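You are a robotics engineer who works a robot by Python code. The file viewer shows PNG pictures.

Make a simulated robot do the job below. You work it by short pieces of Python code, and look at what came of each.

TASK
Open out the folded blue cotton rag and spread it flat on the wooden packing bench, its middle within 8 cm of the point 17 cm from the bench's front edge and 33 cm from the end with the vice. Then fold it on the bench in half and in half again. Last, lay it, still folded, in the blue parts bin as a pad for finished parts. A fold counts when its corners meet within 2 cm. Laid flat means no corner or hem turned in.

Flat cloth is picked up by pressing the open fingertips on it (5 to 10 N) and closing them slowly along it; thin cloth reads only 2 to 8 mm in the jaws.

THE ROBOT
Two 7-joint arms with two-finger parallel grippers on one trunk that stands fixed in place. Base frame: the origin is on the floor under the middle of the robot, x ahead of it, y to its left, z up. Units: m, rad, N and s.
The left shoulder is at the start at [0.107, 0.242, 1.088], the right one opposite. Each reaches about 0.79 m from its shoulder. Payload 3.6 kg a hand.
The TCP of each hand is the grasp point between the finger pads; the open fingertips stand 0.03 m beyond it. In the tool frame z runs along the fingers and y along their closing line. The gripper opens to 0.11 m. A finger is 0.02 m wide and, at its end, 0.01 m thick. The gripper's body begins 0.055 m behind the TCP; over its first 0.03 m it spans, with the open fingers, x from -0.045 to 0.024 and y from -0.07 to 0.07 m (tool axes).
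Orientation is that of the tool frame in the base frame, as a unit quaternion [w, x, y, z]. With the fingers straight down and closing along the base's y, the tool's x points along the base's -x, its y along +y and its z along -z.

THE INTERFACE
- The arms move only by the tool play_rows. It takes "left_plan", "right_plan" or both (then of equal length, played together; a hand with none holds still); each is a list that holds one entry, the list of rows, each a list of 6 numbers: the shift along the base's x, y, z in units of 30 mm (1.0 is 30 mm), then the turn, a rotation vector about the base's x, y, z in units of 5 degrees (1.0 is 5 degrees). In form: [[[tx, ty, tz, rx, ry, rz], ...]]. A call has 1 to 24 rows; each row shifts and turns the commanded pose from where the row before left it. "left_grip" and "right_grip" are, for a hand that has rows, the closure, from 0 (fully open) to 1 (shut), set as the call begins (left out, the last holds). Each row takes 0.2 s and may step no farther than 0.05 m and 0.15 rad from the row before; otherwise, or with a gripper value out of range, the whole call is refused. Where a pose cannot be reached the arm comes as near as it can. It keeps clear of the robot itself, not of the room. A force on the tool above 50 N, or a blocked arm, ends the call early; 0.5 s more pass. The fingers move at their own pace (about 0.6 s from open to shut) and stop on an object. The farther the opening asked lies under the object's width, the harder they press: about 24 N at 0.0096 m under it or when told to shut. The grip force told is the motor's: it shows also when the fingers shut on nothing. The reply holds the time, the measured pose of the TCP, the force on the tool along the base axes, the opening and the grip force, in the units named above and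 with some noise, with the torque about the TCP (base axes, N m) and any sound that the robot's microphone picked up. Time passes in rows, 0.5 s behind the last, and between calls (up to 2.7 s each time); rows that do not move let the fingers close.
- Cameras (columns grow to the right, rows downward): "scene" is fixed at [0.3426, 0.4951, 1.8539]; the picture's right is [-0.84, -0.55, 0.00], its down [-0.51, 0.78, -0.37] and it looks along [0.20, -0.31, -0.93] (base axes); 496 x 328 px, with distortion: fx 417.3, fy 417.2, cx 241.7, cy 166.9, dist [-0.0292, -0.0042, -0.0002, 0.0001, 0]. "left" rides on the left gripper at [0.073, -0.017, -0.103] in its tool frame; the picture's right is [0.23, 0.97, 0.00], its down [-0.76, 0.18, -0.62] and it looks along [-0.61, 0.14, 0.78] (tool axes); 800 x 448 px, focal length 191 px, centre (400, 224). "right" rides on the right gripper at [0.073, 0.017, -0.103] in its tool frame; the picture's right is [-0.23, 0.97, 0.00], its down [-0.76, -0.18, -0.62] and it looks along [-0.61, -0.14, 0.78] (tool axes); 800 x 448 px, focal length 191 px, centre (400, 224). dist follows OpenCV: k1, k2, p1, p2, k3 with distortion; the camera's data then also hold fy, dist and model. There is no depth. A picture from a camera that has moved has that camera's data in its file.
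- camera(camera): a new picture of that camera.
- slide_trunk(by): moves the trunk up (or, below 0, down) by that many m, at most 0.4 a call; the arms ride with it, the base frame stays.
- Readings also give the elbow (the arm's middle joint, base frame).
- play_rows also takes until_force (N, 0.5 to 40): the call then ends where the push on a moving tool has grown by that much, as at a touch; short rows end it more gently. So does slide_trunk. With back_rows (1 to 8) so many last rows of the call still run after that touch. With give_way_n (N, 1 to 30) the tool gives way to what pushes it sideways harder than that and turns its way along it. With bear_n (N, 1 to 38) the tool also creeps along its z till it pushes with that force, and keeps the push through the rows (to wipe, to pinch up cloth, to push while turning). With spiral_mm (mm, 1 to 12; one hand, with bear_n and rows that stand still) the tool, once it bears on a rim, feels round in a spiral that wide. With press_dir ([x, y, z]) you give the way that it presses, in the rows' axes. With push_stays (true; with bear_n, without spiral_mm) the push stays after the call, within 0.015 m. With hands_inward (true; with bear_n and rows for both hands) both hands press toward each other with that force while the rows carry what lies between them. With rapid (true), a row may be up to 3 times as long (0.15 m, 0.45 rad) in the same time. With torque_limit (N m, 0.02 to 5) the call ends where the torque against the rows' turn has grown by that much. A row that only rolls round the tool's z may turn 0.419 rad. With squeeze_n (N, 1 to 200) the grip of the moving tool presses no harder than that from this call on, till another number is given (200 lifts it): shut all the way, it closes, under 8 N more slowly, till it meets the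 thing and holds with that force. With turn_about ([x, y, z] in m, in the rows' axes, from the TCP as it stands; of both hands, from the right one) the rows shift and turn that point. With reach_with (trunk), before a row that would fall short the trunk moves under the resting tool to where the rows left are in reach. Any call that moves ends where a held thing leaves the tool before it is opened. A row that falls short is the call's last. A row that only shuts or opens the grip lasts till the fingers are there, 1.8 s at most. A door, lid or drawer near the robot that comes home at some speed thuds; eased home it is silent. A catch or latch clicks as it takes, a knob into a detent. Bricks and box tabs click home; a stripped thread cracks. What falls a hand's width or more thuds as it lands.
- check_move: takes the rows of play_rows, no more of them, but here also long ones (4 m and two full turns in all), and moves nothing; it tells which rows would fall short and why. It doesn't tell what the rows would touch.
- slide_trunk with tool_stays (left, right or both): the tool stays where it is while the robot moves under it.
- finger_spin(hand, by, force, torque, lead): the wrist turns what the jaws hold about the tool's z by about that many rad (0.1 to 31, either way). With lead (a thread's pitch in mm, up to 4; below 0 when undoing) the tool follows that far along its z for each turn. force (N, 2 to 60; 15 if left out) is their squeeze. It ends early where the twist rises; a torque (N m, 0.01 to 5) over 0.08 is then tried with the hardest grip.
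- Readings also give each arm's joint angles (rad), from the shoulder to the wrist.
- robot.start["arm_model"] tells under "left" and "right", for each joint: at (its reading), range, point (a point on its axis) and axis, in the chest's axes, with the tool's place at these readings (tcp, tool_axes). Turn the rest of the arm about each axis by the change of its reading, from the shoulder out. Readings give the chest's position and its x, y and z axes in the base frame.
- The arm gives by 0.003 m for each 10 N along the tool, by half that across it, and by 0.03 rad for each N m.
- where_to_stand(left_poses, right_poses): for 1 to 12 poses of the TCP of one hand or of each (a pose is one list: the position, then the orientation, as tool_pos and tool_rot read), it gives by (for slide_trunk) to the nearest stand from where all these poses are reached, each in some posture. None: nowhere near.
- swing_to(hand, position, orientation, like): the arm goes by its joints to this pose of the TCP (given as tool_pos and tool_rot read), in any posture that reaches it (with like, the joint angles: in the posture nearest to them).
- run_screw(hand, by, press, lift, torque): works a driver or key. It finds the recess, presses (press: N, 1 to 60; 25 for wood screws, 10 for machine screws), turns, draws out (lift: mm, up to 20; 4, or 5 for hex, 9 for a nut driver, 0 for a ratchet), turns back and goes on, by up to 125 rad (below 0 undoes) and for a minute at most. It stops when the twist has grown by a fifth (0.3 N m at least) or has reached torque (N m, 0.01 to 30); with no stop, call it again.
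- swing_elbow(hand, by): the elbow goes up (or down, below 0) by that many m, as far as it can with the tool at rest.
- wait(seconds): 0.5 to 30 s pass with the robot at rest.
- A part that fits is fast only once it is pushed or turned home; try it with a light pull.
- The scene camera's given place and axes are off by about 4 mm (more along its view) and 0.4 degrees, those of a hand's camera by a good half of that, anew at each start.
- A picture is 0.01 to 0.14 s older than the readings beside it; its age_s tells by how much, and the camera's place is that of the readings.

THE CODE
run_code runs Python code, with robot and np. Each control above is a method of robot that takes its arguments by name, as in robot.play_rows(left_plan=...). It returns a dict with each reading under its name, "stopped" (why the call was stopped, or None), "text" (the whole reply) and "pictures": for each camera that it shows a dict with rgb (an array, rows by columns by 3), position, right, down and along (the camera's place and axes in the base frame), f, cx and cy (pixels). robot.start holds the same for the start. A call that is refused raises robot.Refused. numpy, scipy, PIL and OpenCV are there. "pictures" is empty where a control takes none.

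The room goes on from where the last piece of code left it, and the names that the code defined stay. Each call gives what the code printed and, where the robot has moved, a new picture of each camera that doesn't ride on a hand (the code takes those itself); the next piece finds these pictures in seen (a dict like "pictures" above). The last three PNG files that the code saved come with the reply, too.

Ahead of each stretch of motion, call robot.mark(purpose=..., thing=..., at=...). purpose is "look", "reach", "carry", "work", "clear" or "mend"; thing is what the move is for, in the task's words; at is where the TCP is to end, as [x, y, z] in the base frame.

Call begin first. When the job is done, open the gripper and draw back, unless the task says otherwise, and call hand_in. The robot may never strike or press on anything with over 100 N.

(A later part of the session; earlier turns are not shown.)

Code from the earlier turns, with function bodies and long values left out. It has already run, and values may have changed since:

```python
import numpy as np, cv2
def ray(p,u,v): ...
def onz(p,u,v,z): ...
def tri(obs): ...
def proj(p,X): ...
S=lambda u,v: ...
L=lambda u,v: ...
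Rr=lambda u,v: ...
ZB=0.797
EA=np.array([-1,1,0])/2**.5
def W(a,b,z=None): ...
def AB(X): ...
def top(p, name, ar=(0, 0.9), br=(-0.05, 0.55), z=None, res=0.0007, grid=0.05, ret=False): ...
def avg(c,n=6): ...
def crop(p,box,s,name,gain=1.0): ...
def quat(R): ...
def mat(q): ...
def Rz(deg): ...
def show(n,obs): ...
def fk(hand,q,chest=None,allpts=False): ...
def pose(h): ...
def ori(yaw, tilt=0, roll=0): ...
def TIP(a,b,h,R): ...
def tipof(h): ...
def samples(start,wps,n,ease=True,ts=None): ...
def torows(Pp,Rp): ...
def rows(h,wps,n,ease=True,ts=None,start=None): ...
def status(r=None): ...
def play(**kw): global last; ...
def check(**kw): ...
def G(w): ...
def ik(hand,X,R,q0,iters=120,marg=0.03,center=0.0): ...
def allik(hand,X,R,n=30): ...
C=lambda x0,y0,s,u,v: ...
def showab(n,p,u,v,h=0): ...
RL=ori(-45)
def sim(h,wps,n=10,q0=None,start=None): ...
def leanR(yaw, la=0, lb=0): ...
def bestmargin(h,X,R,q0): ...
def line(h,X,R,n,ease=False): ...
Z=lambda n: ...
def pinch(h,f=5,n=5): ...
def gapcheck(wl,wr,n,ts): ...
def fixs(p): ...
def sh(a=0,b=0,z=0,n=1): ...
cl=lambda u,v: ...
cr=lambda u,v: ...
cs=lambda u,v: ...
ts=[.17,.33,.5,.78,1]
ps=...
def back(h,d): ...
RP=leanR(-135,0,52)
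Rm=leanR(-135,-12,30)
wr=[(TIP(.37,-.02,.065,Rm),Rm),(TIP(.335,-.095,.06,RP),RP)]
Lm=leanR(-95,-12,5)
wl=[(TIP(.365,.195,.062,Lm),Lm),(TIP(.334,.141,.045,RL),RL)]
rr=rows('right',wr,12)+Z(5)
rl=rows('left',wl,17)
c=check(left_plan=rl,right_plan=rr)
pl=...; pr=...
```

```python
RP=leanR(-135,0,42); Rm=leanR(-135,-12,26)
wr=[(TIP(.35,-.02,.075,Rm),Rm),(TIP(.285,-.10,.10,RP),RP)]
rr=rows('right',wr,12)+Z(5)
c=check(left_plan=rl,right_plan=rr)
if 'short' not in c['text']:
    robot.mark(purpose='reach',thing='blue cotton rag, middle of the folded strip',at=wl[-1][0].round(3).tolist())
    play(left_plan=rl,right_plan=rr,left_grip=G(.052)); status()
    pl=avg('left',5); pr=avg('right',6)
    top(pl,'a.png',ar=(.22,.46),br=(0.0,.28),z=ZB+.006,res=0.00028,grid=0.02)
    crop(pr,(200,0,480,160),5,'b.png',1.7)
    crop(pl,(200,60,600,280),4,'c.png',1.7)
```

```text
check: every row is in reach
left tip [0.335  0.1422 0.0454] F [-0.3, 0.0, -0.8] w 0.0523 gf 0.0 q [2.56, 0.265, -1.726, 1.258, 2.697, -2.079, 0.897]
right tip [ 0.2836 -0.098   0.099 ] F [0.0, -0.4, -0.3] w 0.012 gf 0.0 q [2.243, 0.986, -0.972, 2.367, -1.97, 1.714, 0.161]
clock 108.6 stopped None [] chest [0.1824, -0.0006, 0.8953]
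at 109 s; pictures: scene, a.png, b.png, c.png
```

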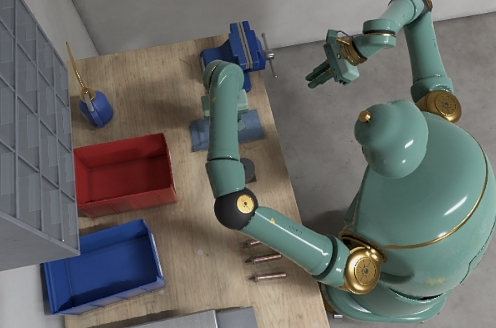

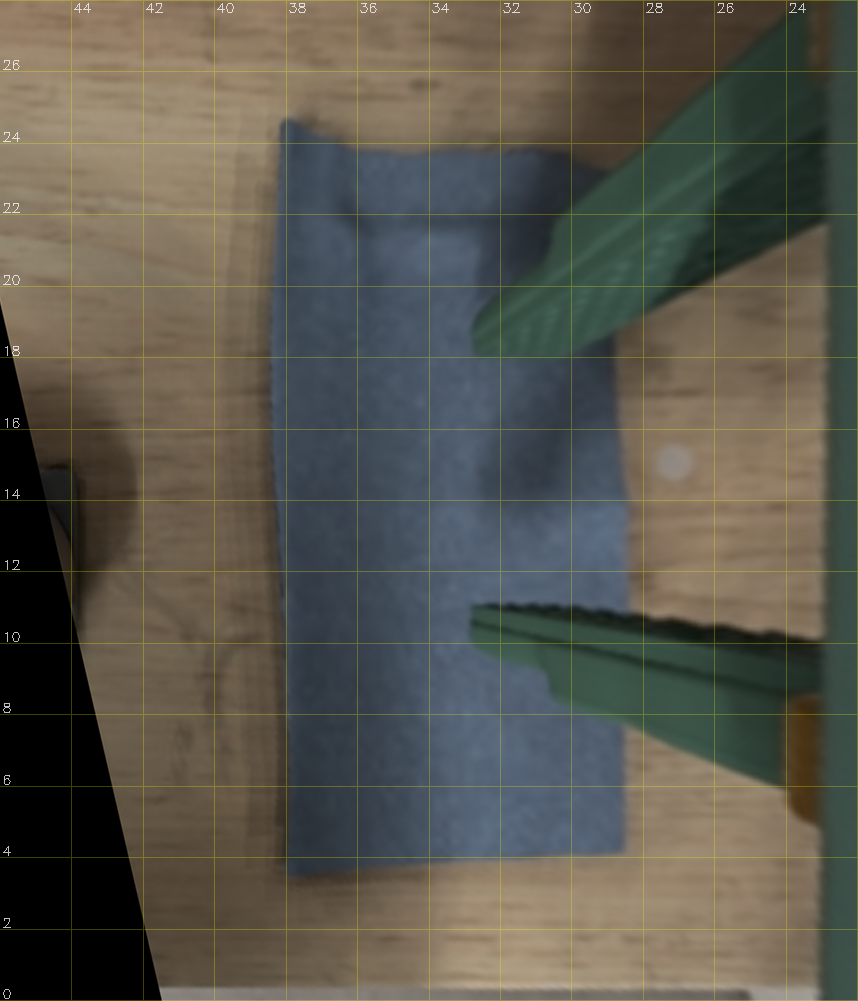

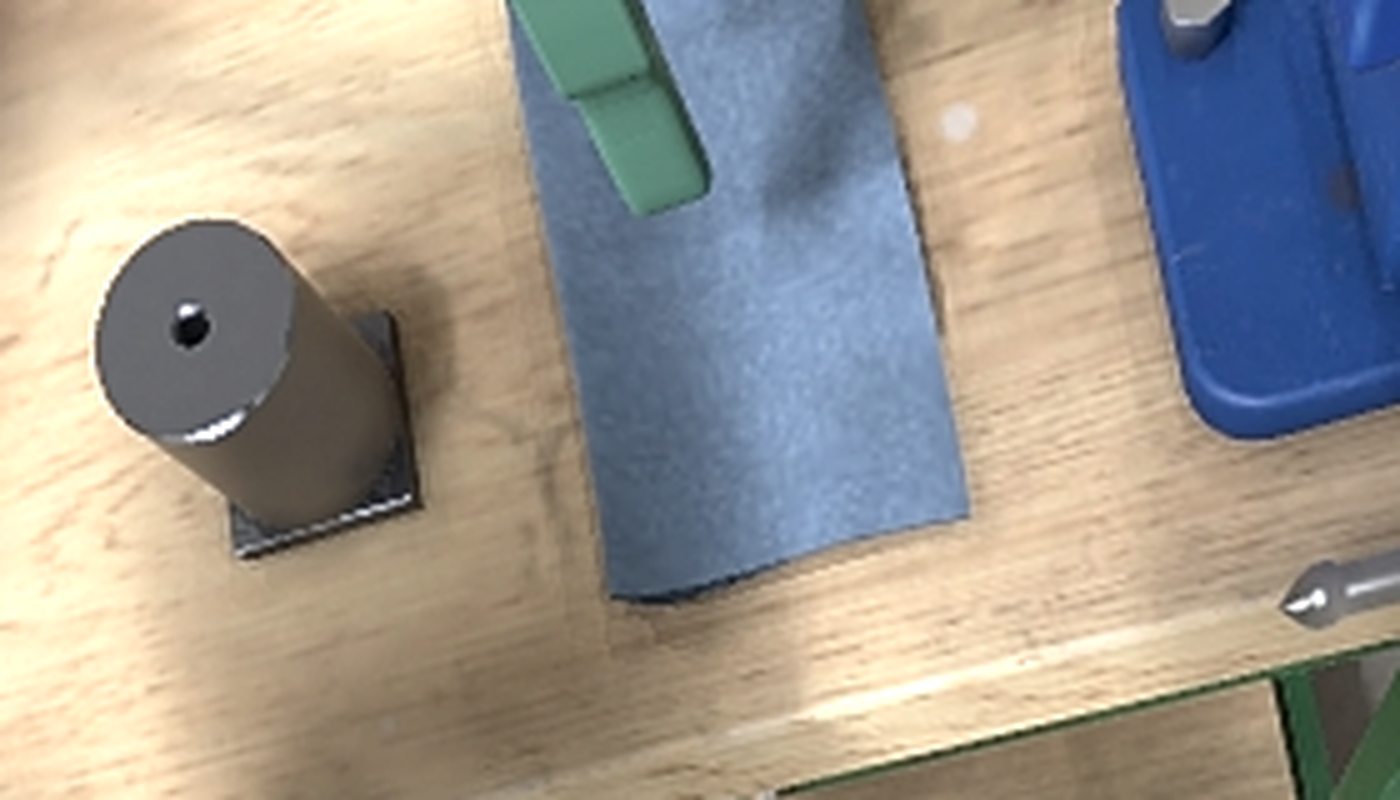

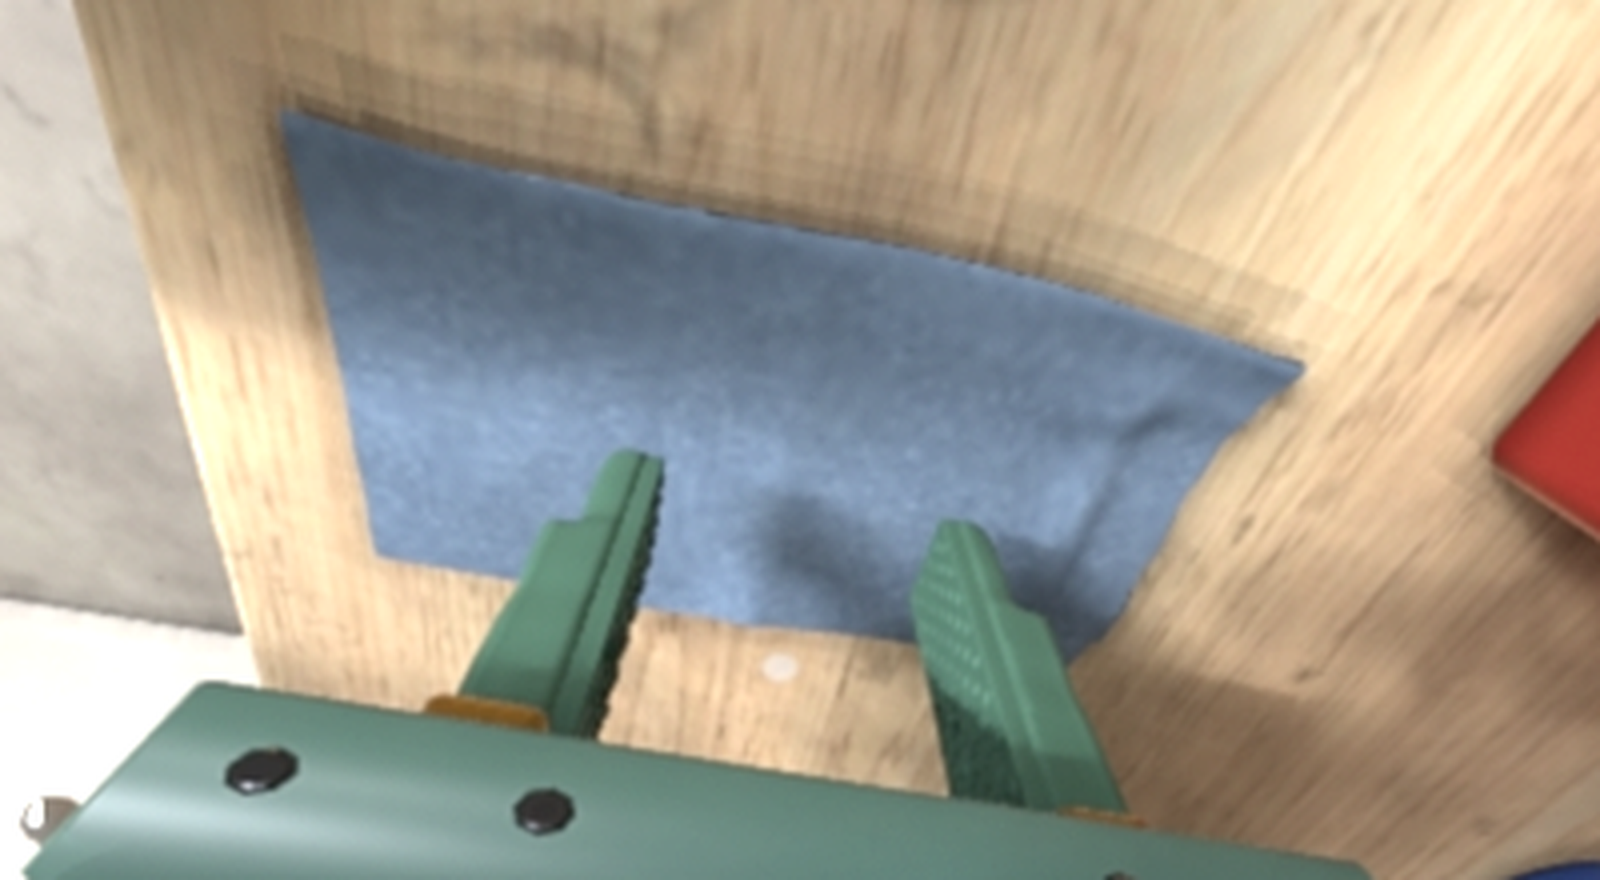

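```python
rw=rows('left',[(TIP(.333,.141,.02,RL),RL),(TIP(.333,.141,-.002,RL),RL)],9,ease=False)
play(left_plan=rw,until_force=3); status()
robot.mark(purpose='work',thing='blue cotton rag: pinch both layers at the middle for the second fold',at=pose('left')[0].round(3).tolist())
pinch('left',f=8,n=7)
pl=avg('left',4); pr=avg('right',5)
crop(pl,(200,60,600,280),4,'c.png',1.7); crop(pr,(240,0,440,140),7,'b.png',1.7)
```

```text
left tip [0.3342 0.14   0.0057] F [0.2, 0.1, 1.3] w 0.0523 gf 0.1 q [2.485, 0.286, -1.723, 1.321, 2.597, -1.997, 0.888]
right tip [ 0.2835 -0.0982  0.099 ] F [0.4, -0.2, -0.5] w 0.012 gf 0.1 q [2.243, 0.986, -0.972, 2.367, -1.97, 1.714, 0.161]
clock 111.0 stopped stopped in row 9 (left hand): the force on the tool changed by as much as was asked; the commanded pose now lies on the row's line, as far along as the tool got [] chest [0.1824, -0.0007, 0.8953]
left tip [0.3343 0.14   0.0053] F [0.6, 1.1, 8.7] w 0.0037 gf 7.8 q [2.48, 0.291, -1.717, 1.323, 2.592, -1.99, 0.888]
right tip [ 0.2839 -0.0984  0.0994] F [0.0, -0.3, -0.7] w 0.012 gf 0.0 q [2.243, 0.986, -0.972, 2.367, -1.972, 1.714, 0.161]
clock 116.9 stopped None [] chest [0.1808, -0.0001, 0.8959]
at 117 s; pictures: scene, c.png, b.png
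```

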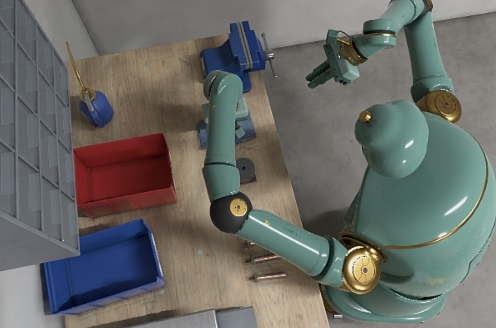

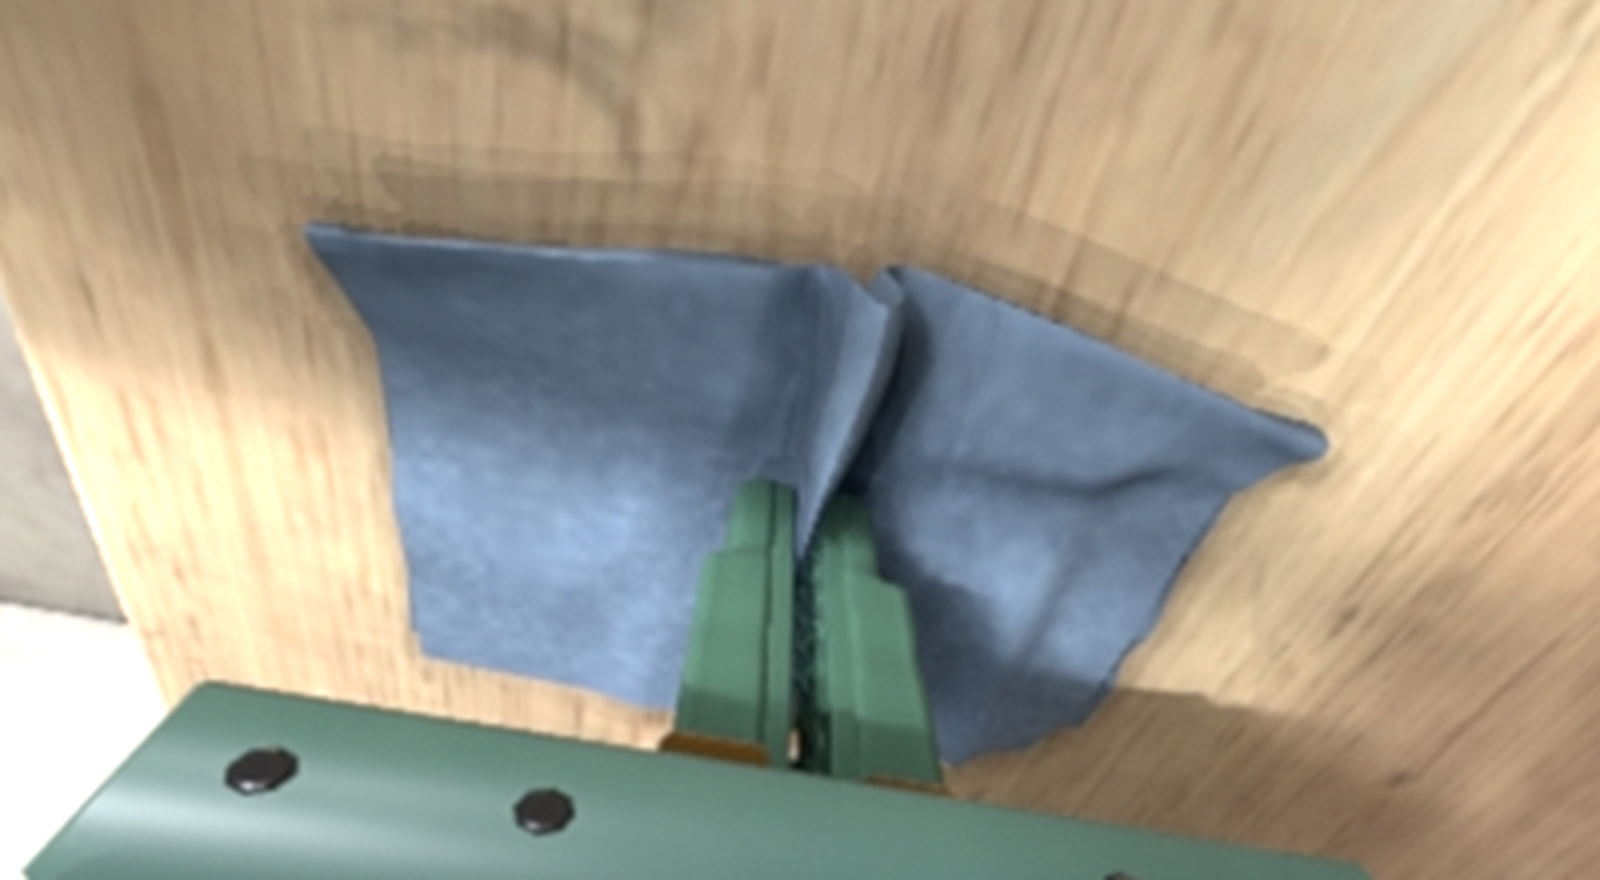

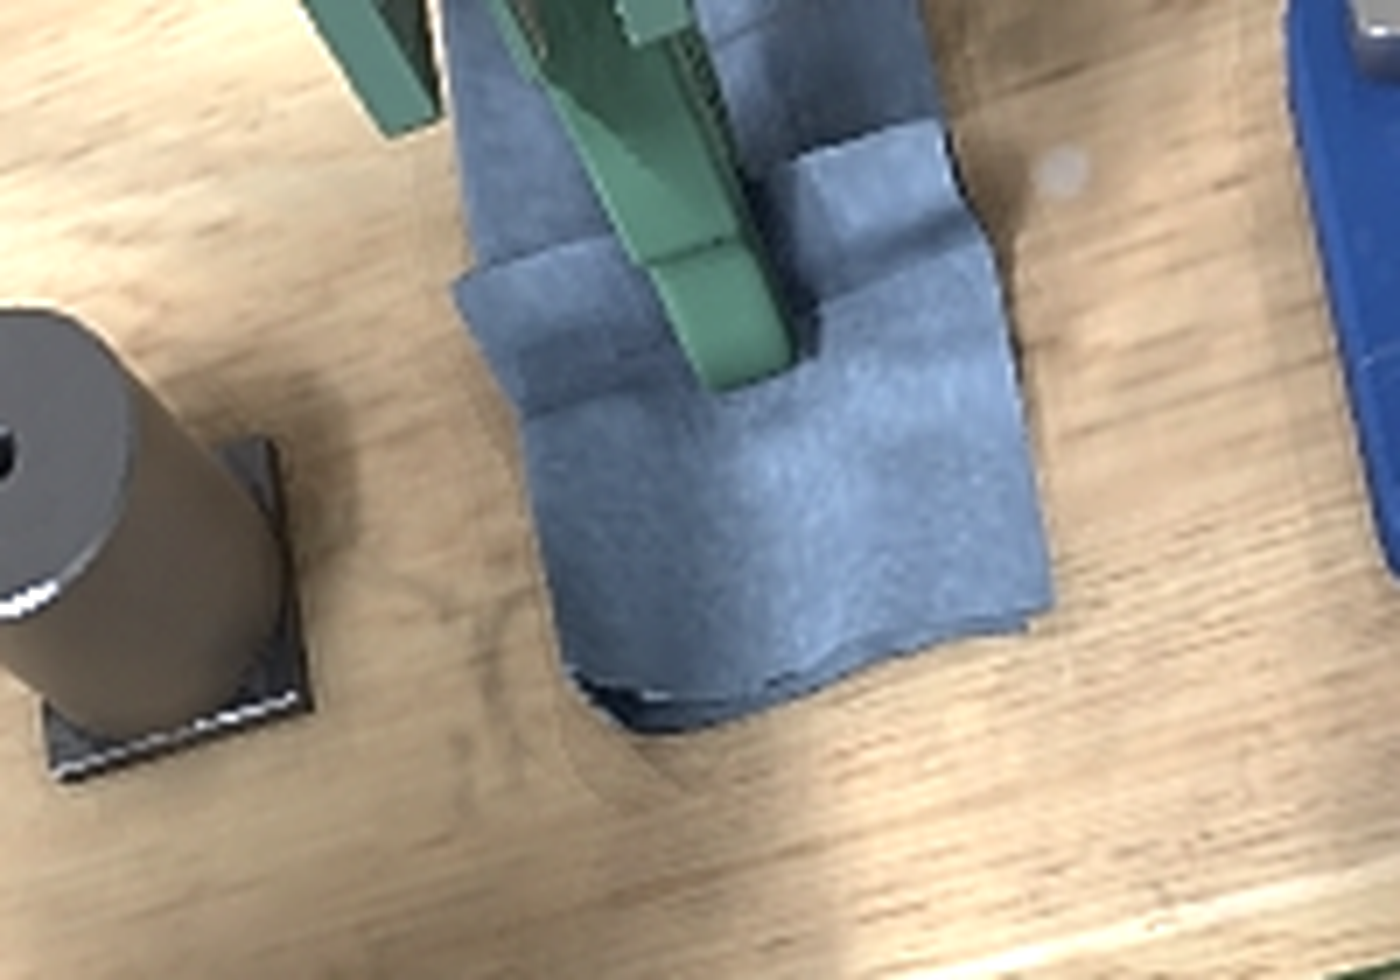

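```python
La=leanR(-45,-2,5); Lb=leanR(-45,-2,12)
wl=[(TIP(.334,.145,.05,RL),RL),(TIP(.334,.168,.085,La),La),(TIP(.334,.205,.096,Lb),Lb)]
rl=rows('left',wl,11,ts=[.38,.7,1])
c=check(left_plan=rl)
if 'short' not in c['text']:
    robot.mark(purpose='work',thing='blue cotton rag: second fold',at=wl[-1][0].round(3).tolist())
    play(left_plan=rl,left_grip=1.0,squeeze_n=18); status()
    pl=avg('left',3); pr=avg('right',3); ps=fixs(avg('scene',4))
    crop(pl,(320,90,520,250),6,'a.png',1.7); crop(pr,(240,0,440,100),7,'b.png',1.7); crop(ps,(170,80,270,170),10,'c.png',1.5)
```

```text
check: every row is in reach
left tip [0.3336 0.2031 0.0931] F [-0.8, -0.5, -0.3] w 0.0033 gf 24.3 q [2.625, 0.251, -1.733, 1.129, 2.592, -2.178, 0.822]
right tip [ 0.2835 -0.0982  0.099 ] F [-0.9, 0.0, 0.5] w 0.012 gf 0.0 q [2.243, 0.986, -0.972, 2.367, -1.97, 1.716, 0.161]
clock 119.6 stopped None [] chest [0.1813, -0.0001, 0.8955]
at 121 s; pictures: scene, a.png, b.png, c.png
```

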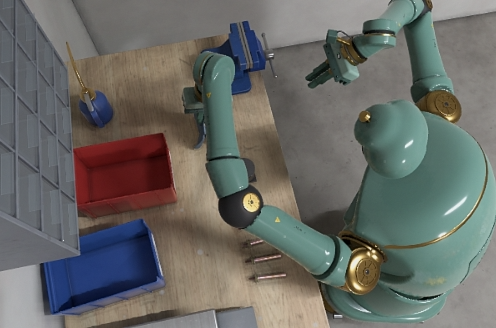

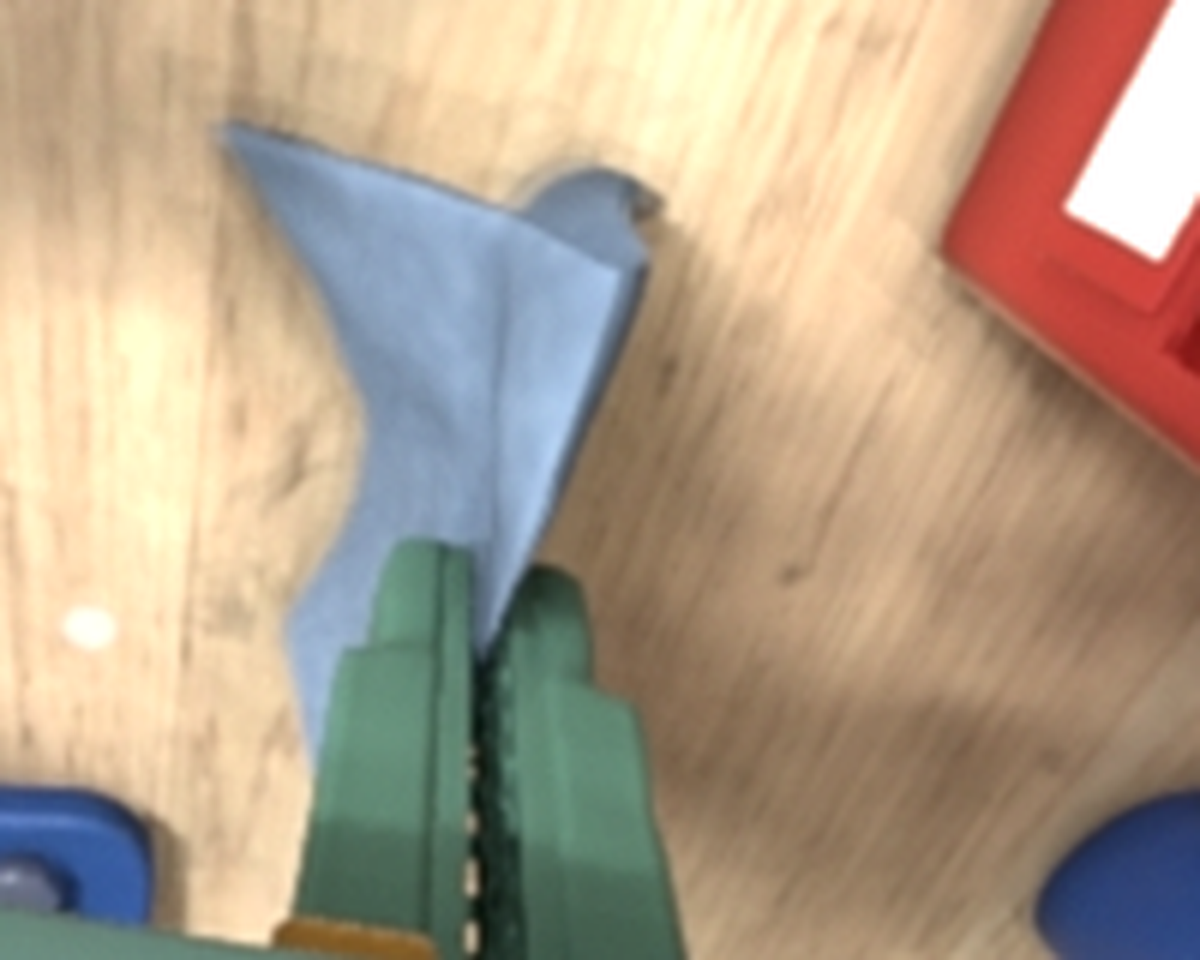

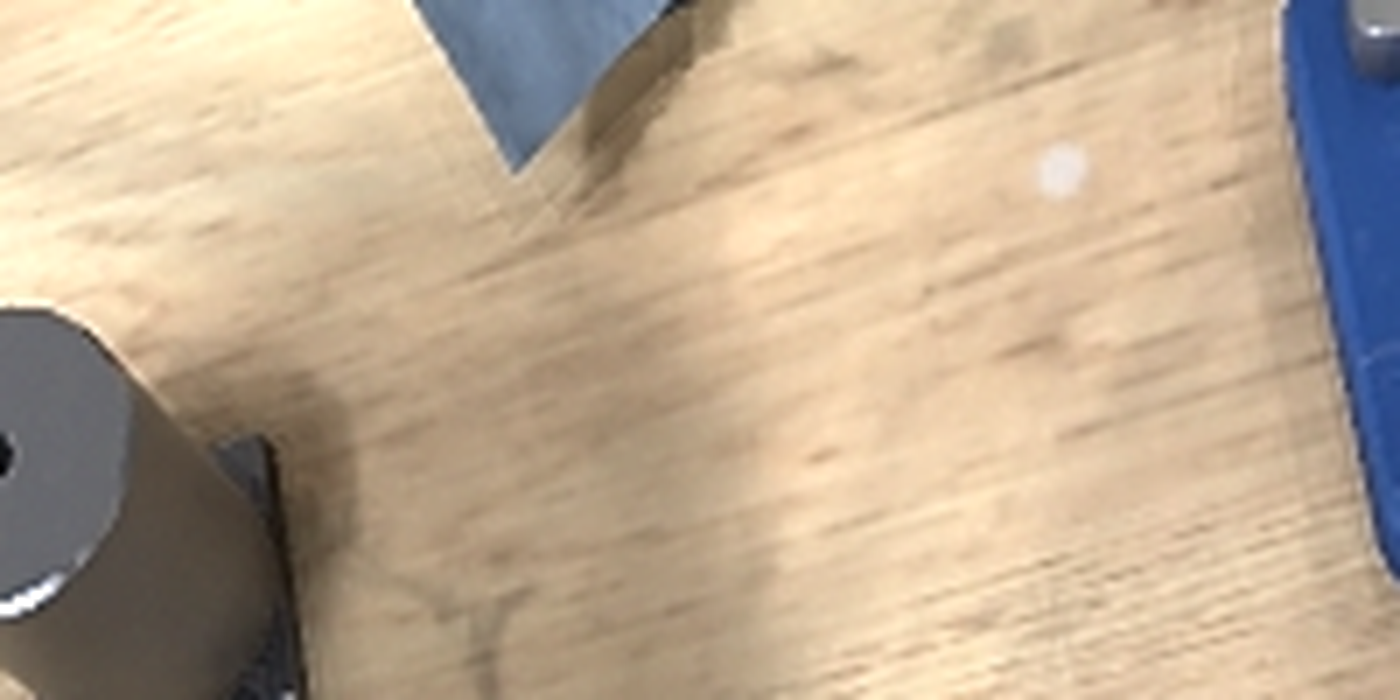

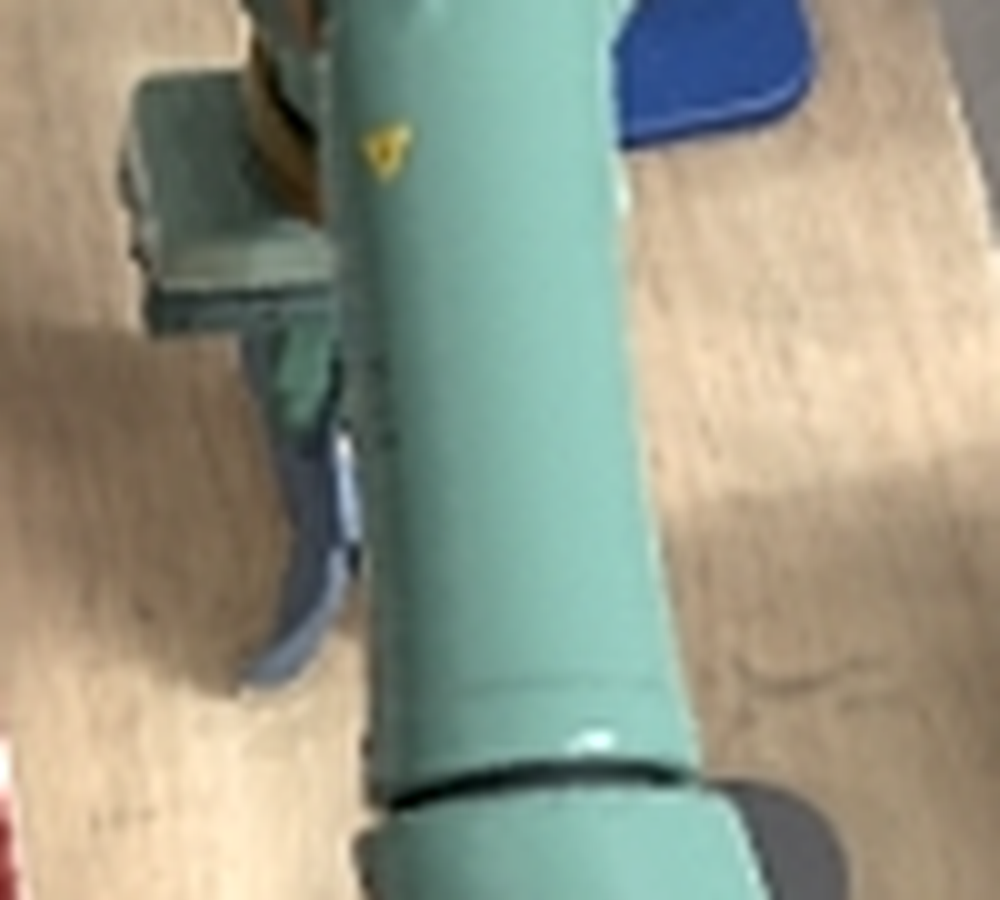

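```python
pl=avg('left',6); pr=avg('right',5); ps=fixs(avg('scene',8))
crop(pl,(340,100,450,230),9,'a.png',1.6); crop(pr,(270,0,370,40),12,'b.png',1.7); crop(ps,(185,105,220,155),20,'c.png',1.7)
show('near leg corner',[(pl,*C(320,90,6,225,125)),(pr,*C(240,0,7,517,175))])
show('far leg corner',[(pl,*C(320,90,6,660,205)),(ps,*C(170,80,10,242,690))])
show('centre point',[(pl,*C(320,90,6,632,268)),(ps,*C(170,80,10,305,550))])
show('near leg lower mid',[(pl,*C(320,90,6,365,420)),(pr,*C(240,0,7,660,15))])
```

```text
near leg corner [0.656 0.122 0.817] ab [0.371 0.171] h 0.02 [0.0002, 0.0002]
far leg corner [0.701 0.174 0.817] ab [0.376 0.24 ] h 0.02 [0.0032, 0.0032]
centre point [0.679 0.157 0.89 ] ab [0.379 0.213] h 0.093 [0.0021, 0.0021]
near leg lower mid [0.7   0.114 0.818] ab [0.334 0.197] h 0.021 [0.0045, 0.0045]
at 121 s; pictures: a.png, b.png, c.png
```

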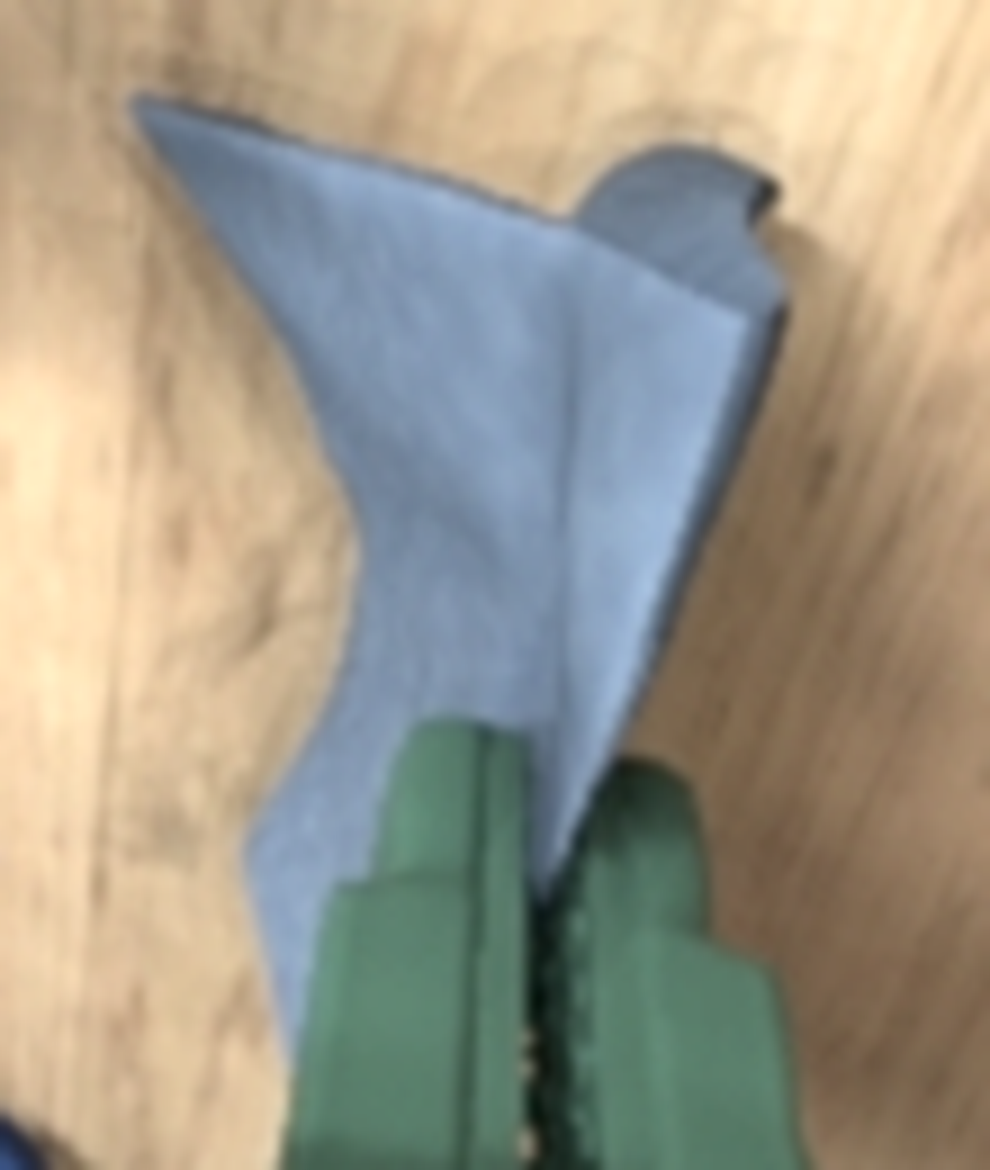

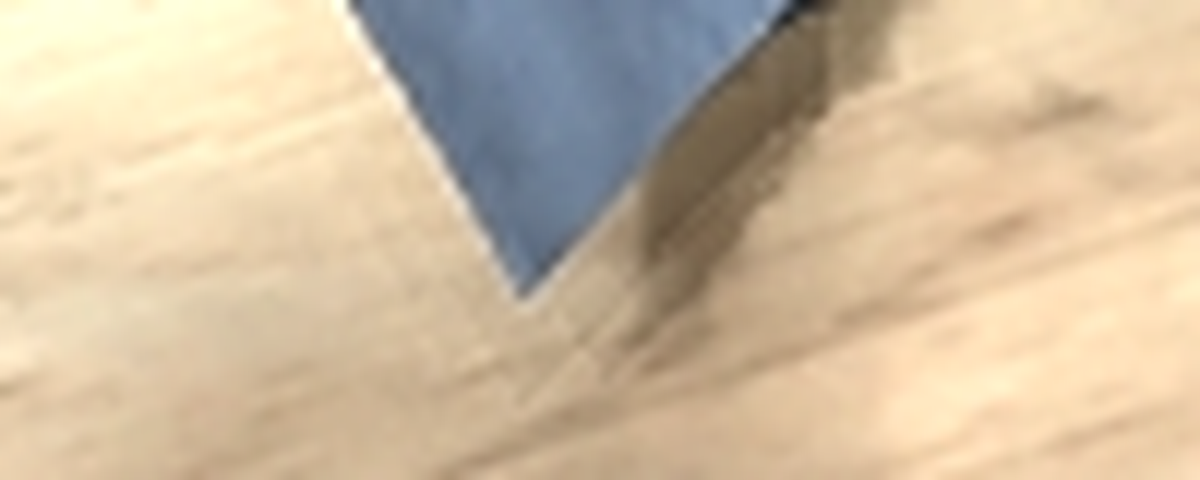

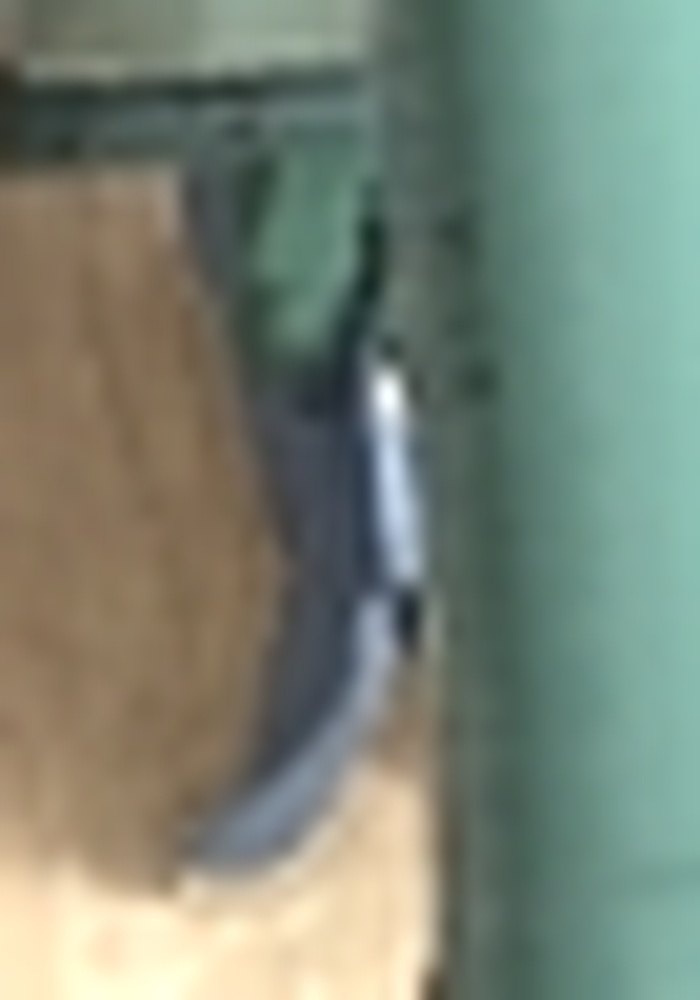

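```python
wl=[]
for b,h,lb in [(.200,.076,17),(.175,.072,23),(.150,.064,29),(.125,.041,35),(.106,.017,39)]:
    Rl=leanR(-45,-2,lb); wl.append((TIP(.334,b,h,Rl),Rl))
rl=rows('left',wl,15,ts=[.14,.34,.54,.78,1])
c=check(left_plan=rl)
if 'short' not in c['text']:
    robot.mark(purpose='work',thing='blue cotton rag: lay the second fold down',at=wl[-1][0].round(3).tolist())
    play(left_plan=rl); status()
    pl=avg('left',3); pr=avg('right',3); ps=fixs(avg('scene',4))
    crop(pl,(340,80,580,270),5,'a.png',1.7); crop(pr,(240,0,440,120),7,'b.png',1.7)
    top(pl,'c.png',ar=(.22,.46),br=(0.04,.26),z=ZB+.007,res=0.00025,grid=0.02)
```

```text
check: every row is in reach
left tip [0.3349 0.1076 0.0158] F [0.4, 0.0, -0.4] w 0.0033 gf 23.7 q [2.716, 0.045, -1.929, 1.656, 2.295, -2.019, 1.346]
right tip [ 0.2835 -0.0982  0.099 ] F [0.1, 0.1, 0.0] w 0.012 gf 0.2 q [2.243, 0.986, -0.972, 2.367, -1.972, 1.716, 0.161]
clock 124.0 stopped None [] chest [0.1813, -0.0001, 0.8955]
at 124 s; pictures: scene, a.png, b.png, c.png
```

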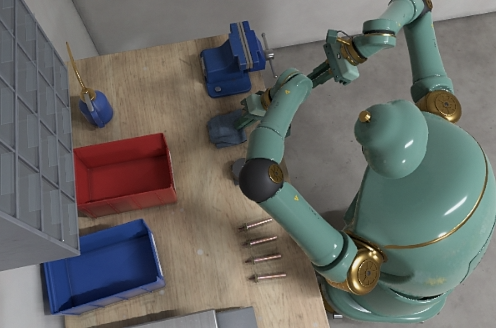

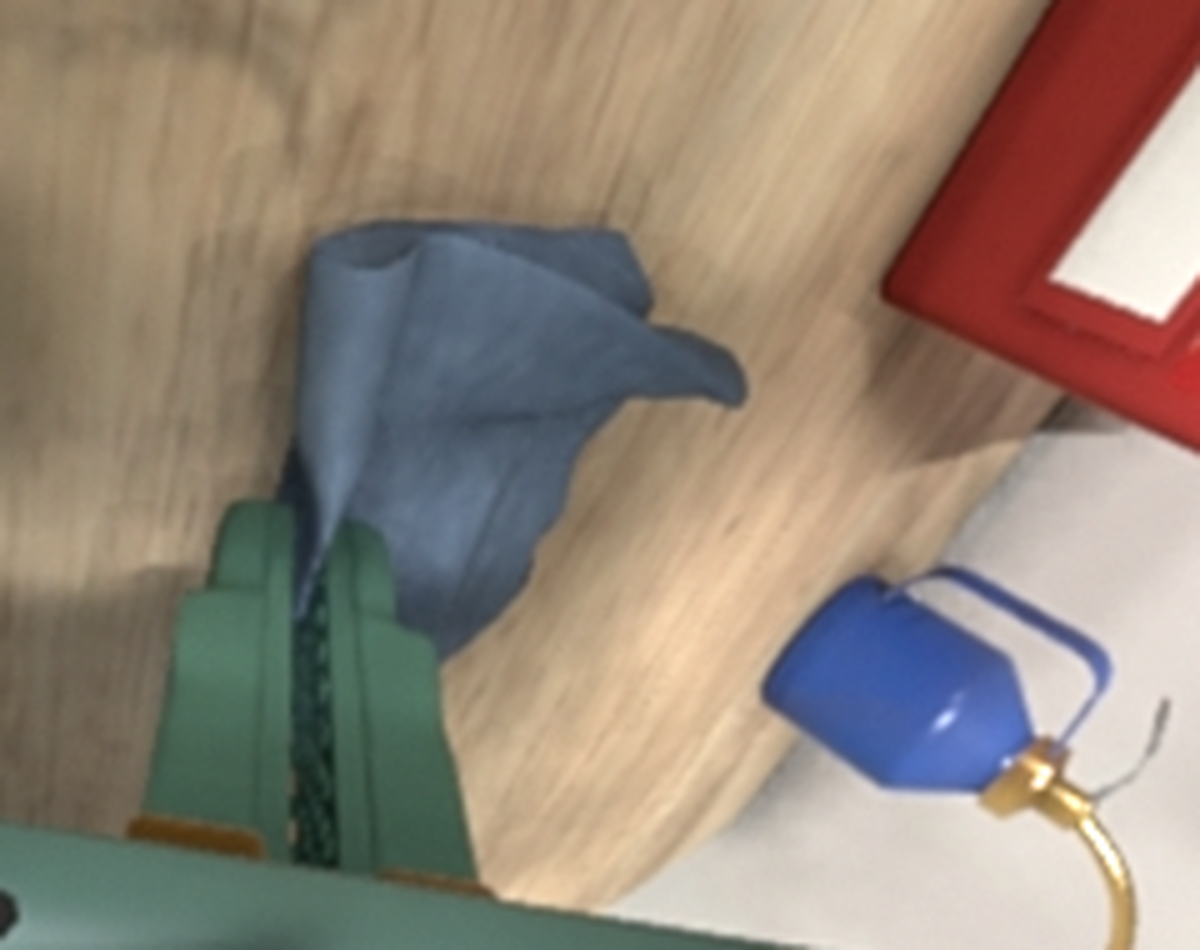

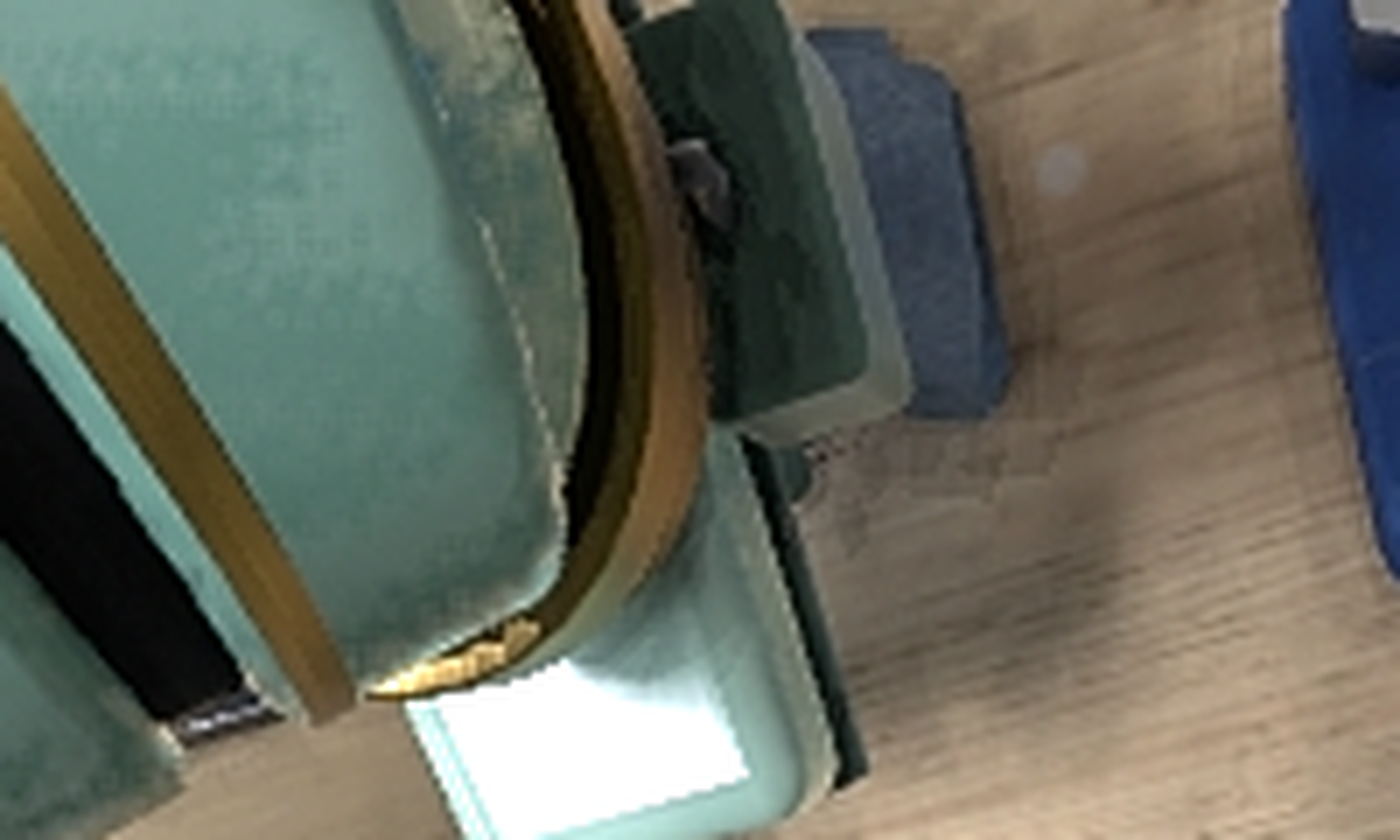

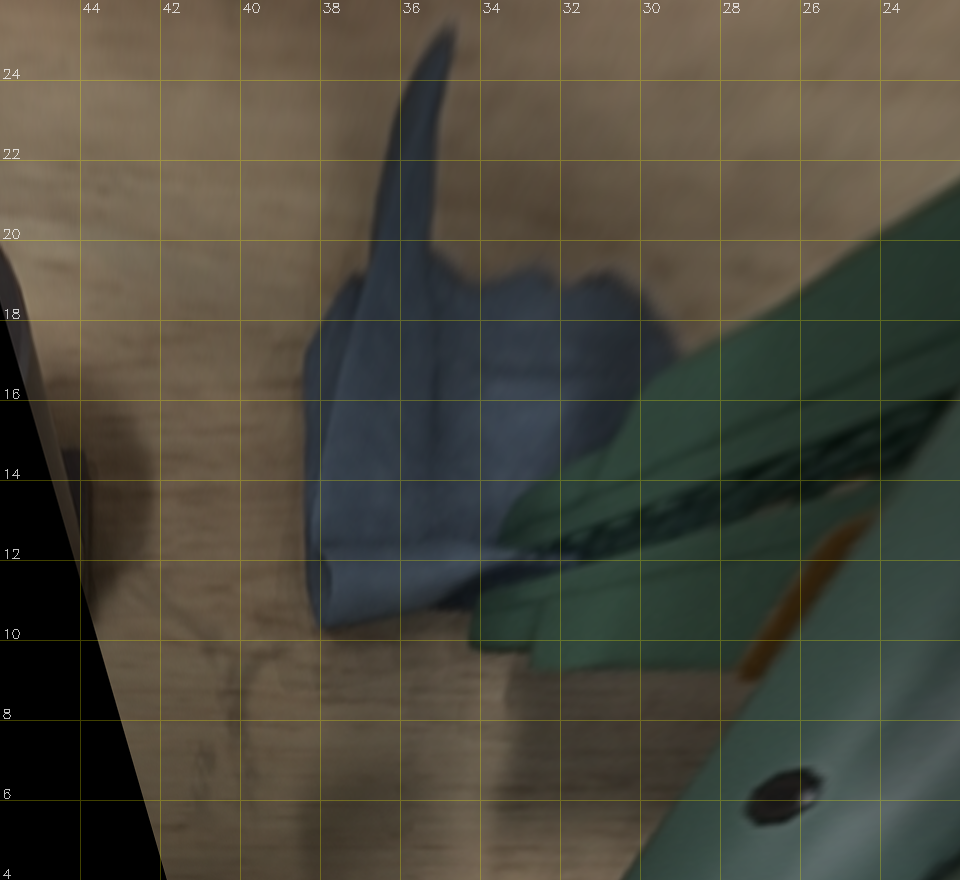

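```python
pl=avg('left',10); pr=avg('right',8); ps=fixs(avg('scene',14))
crop(pl,(430,110,500,220),10,'a.png',2.2); crop(pr,(345,0,395,70),14,'b.png',2.4); crop(ps,(200,100,260,155),18,'c.png',2.0)
```

```text
at 124 s; pictures: a.png, b.png, c.png
```

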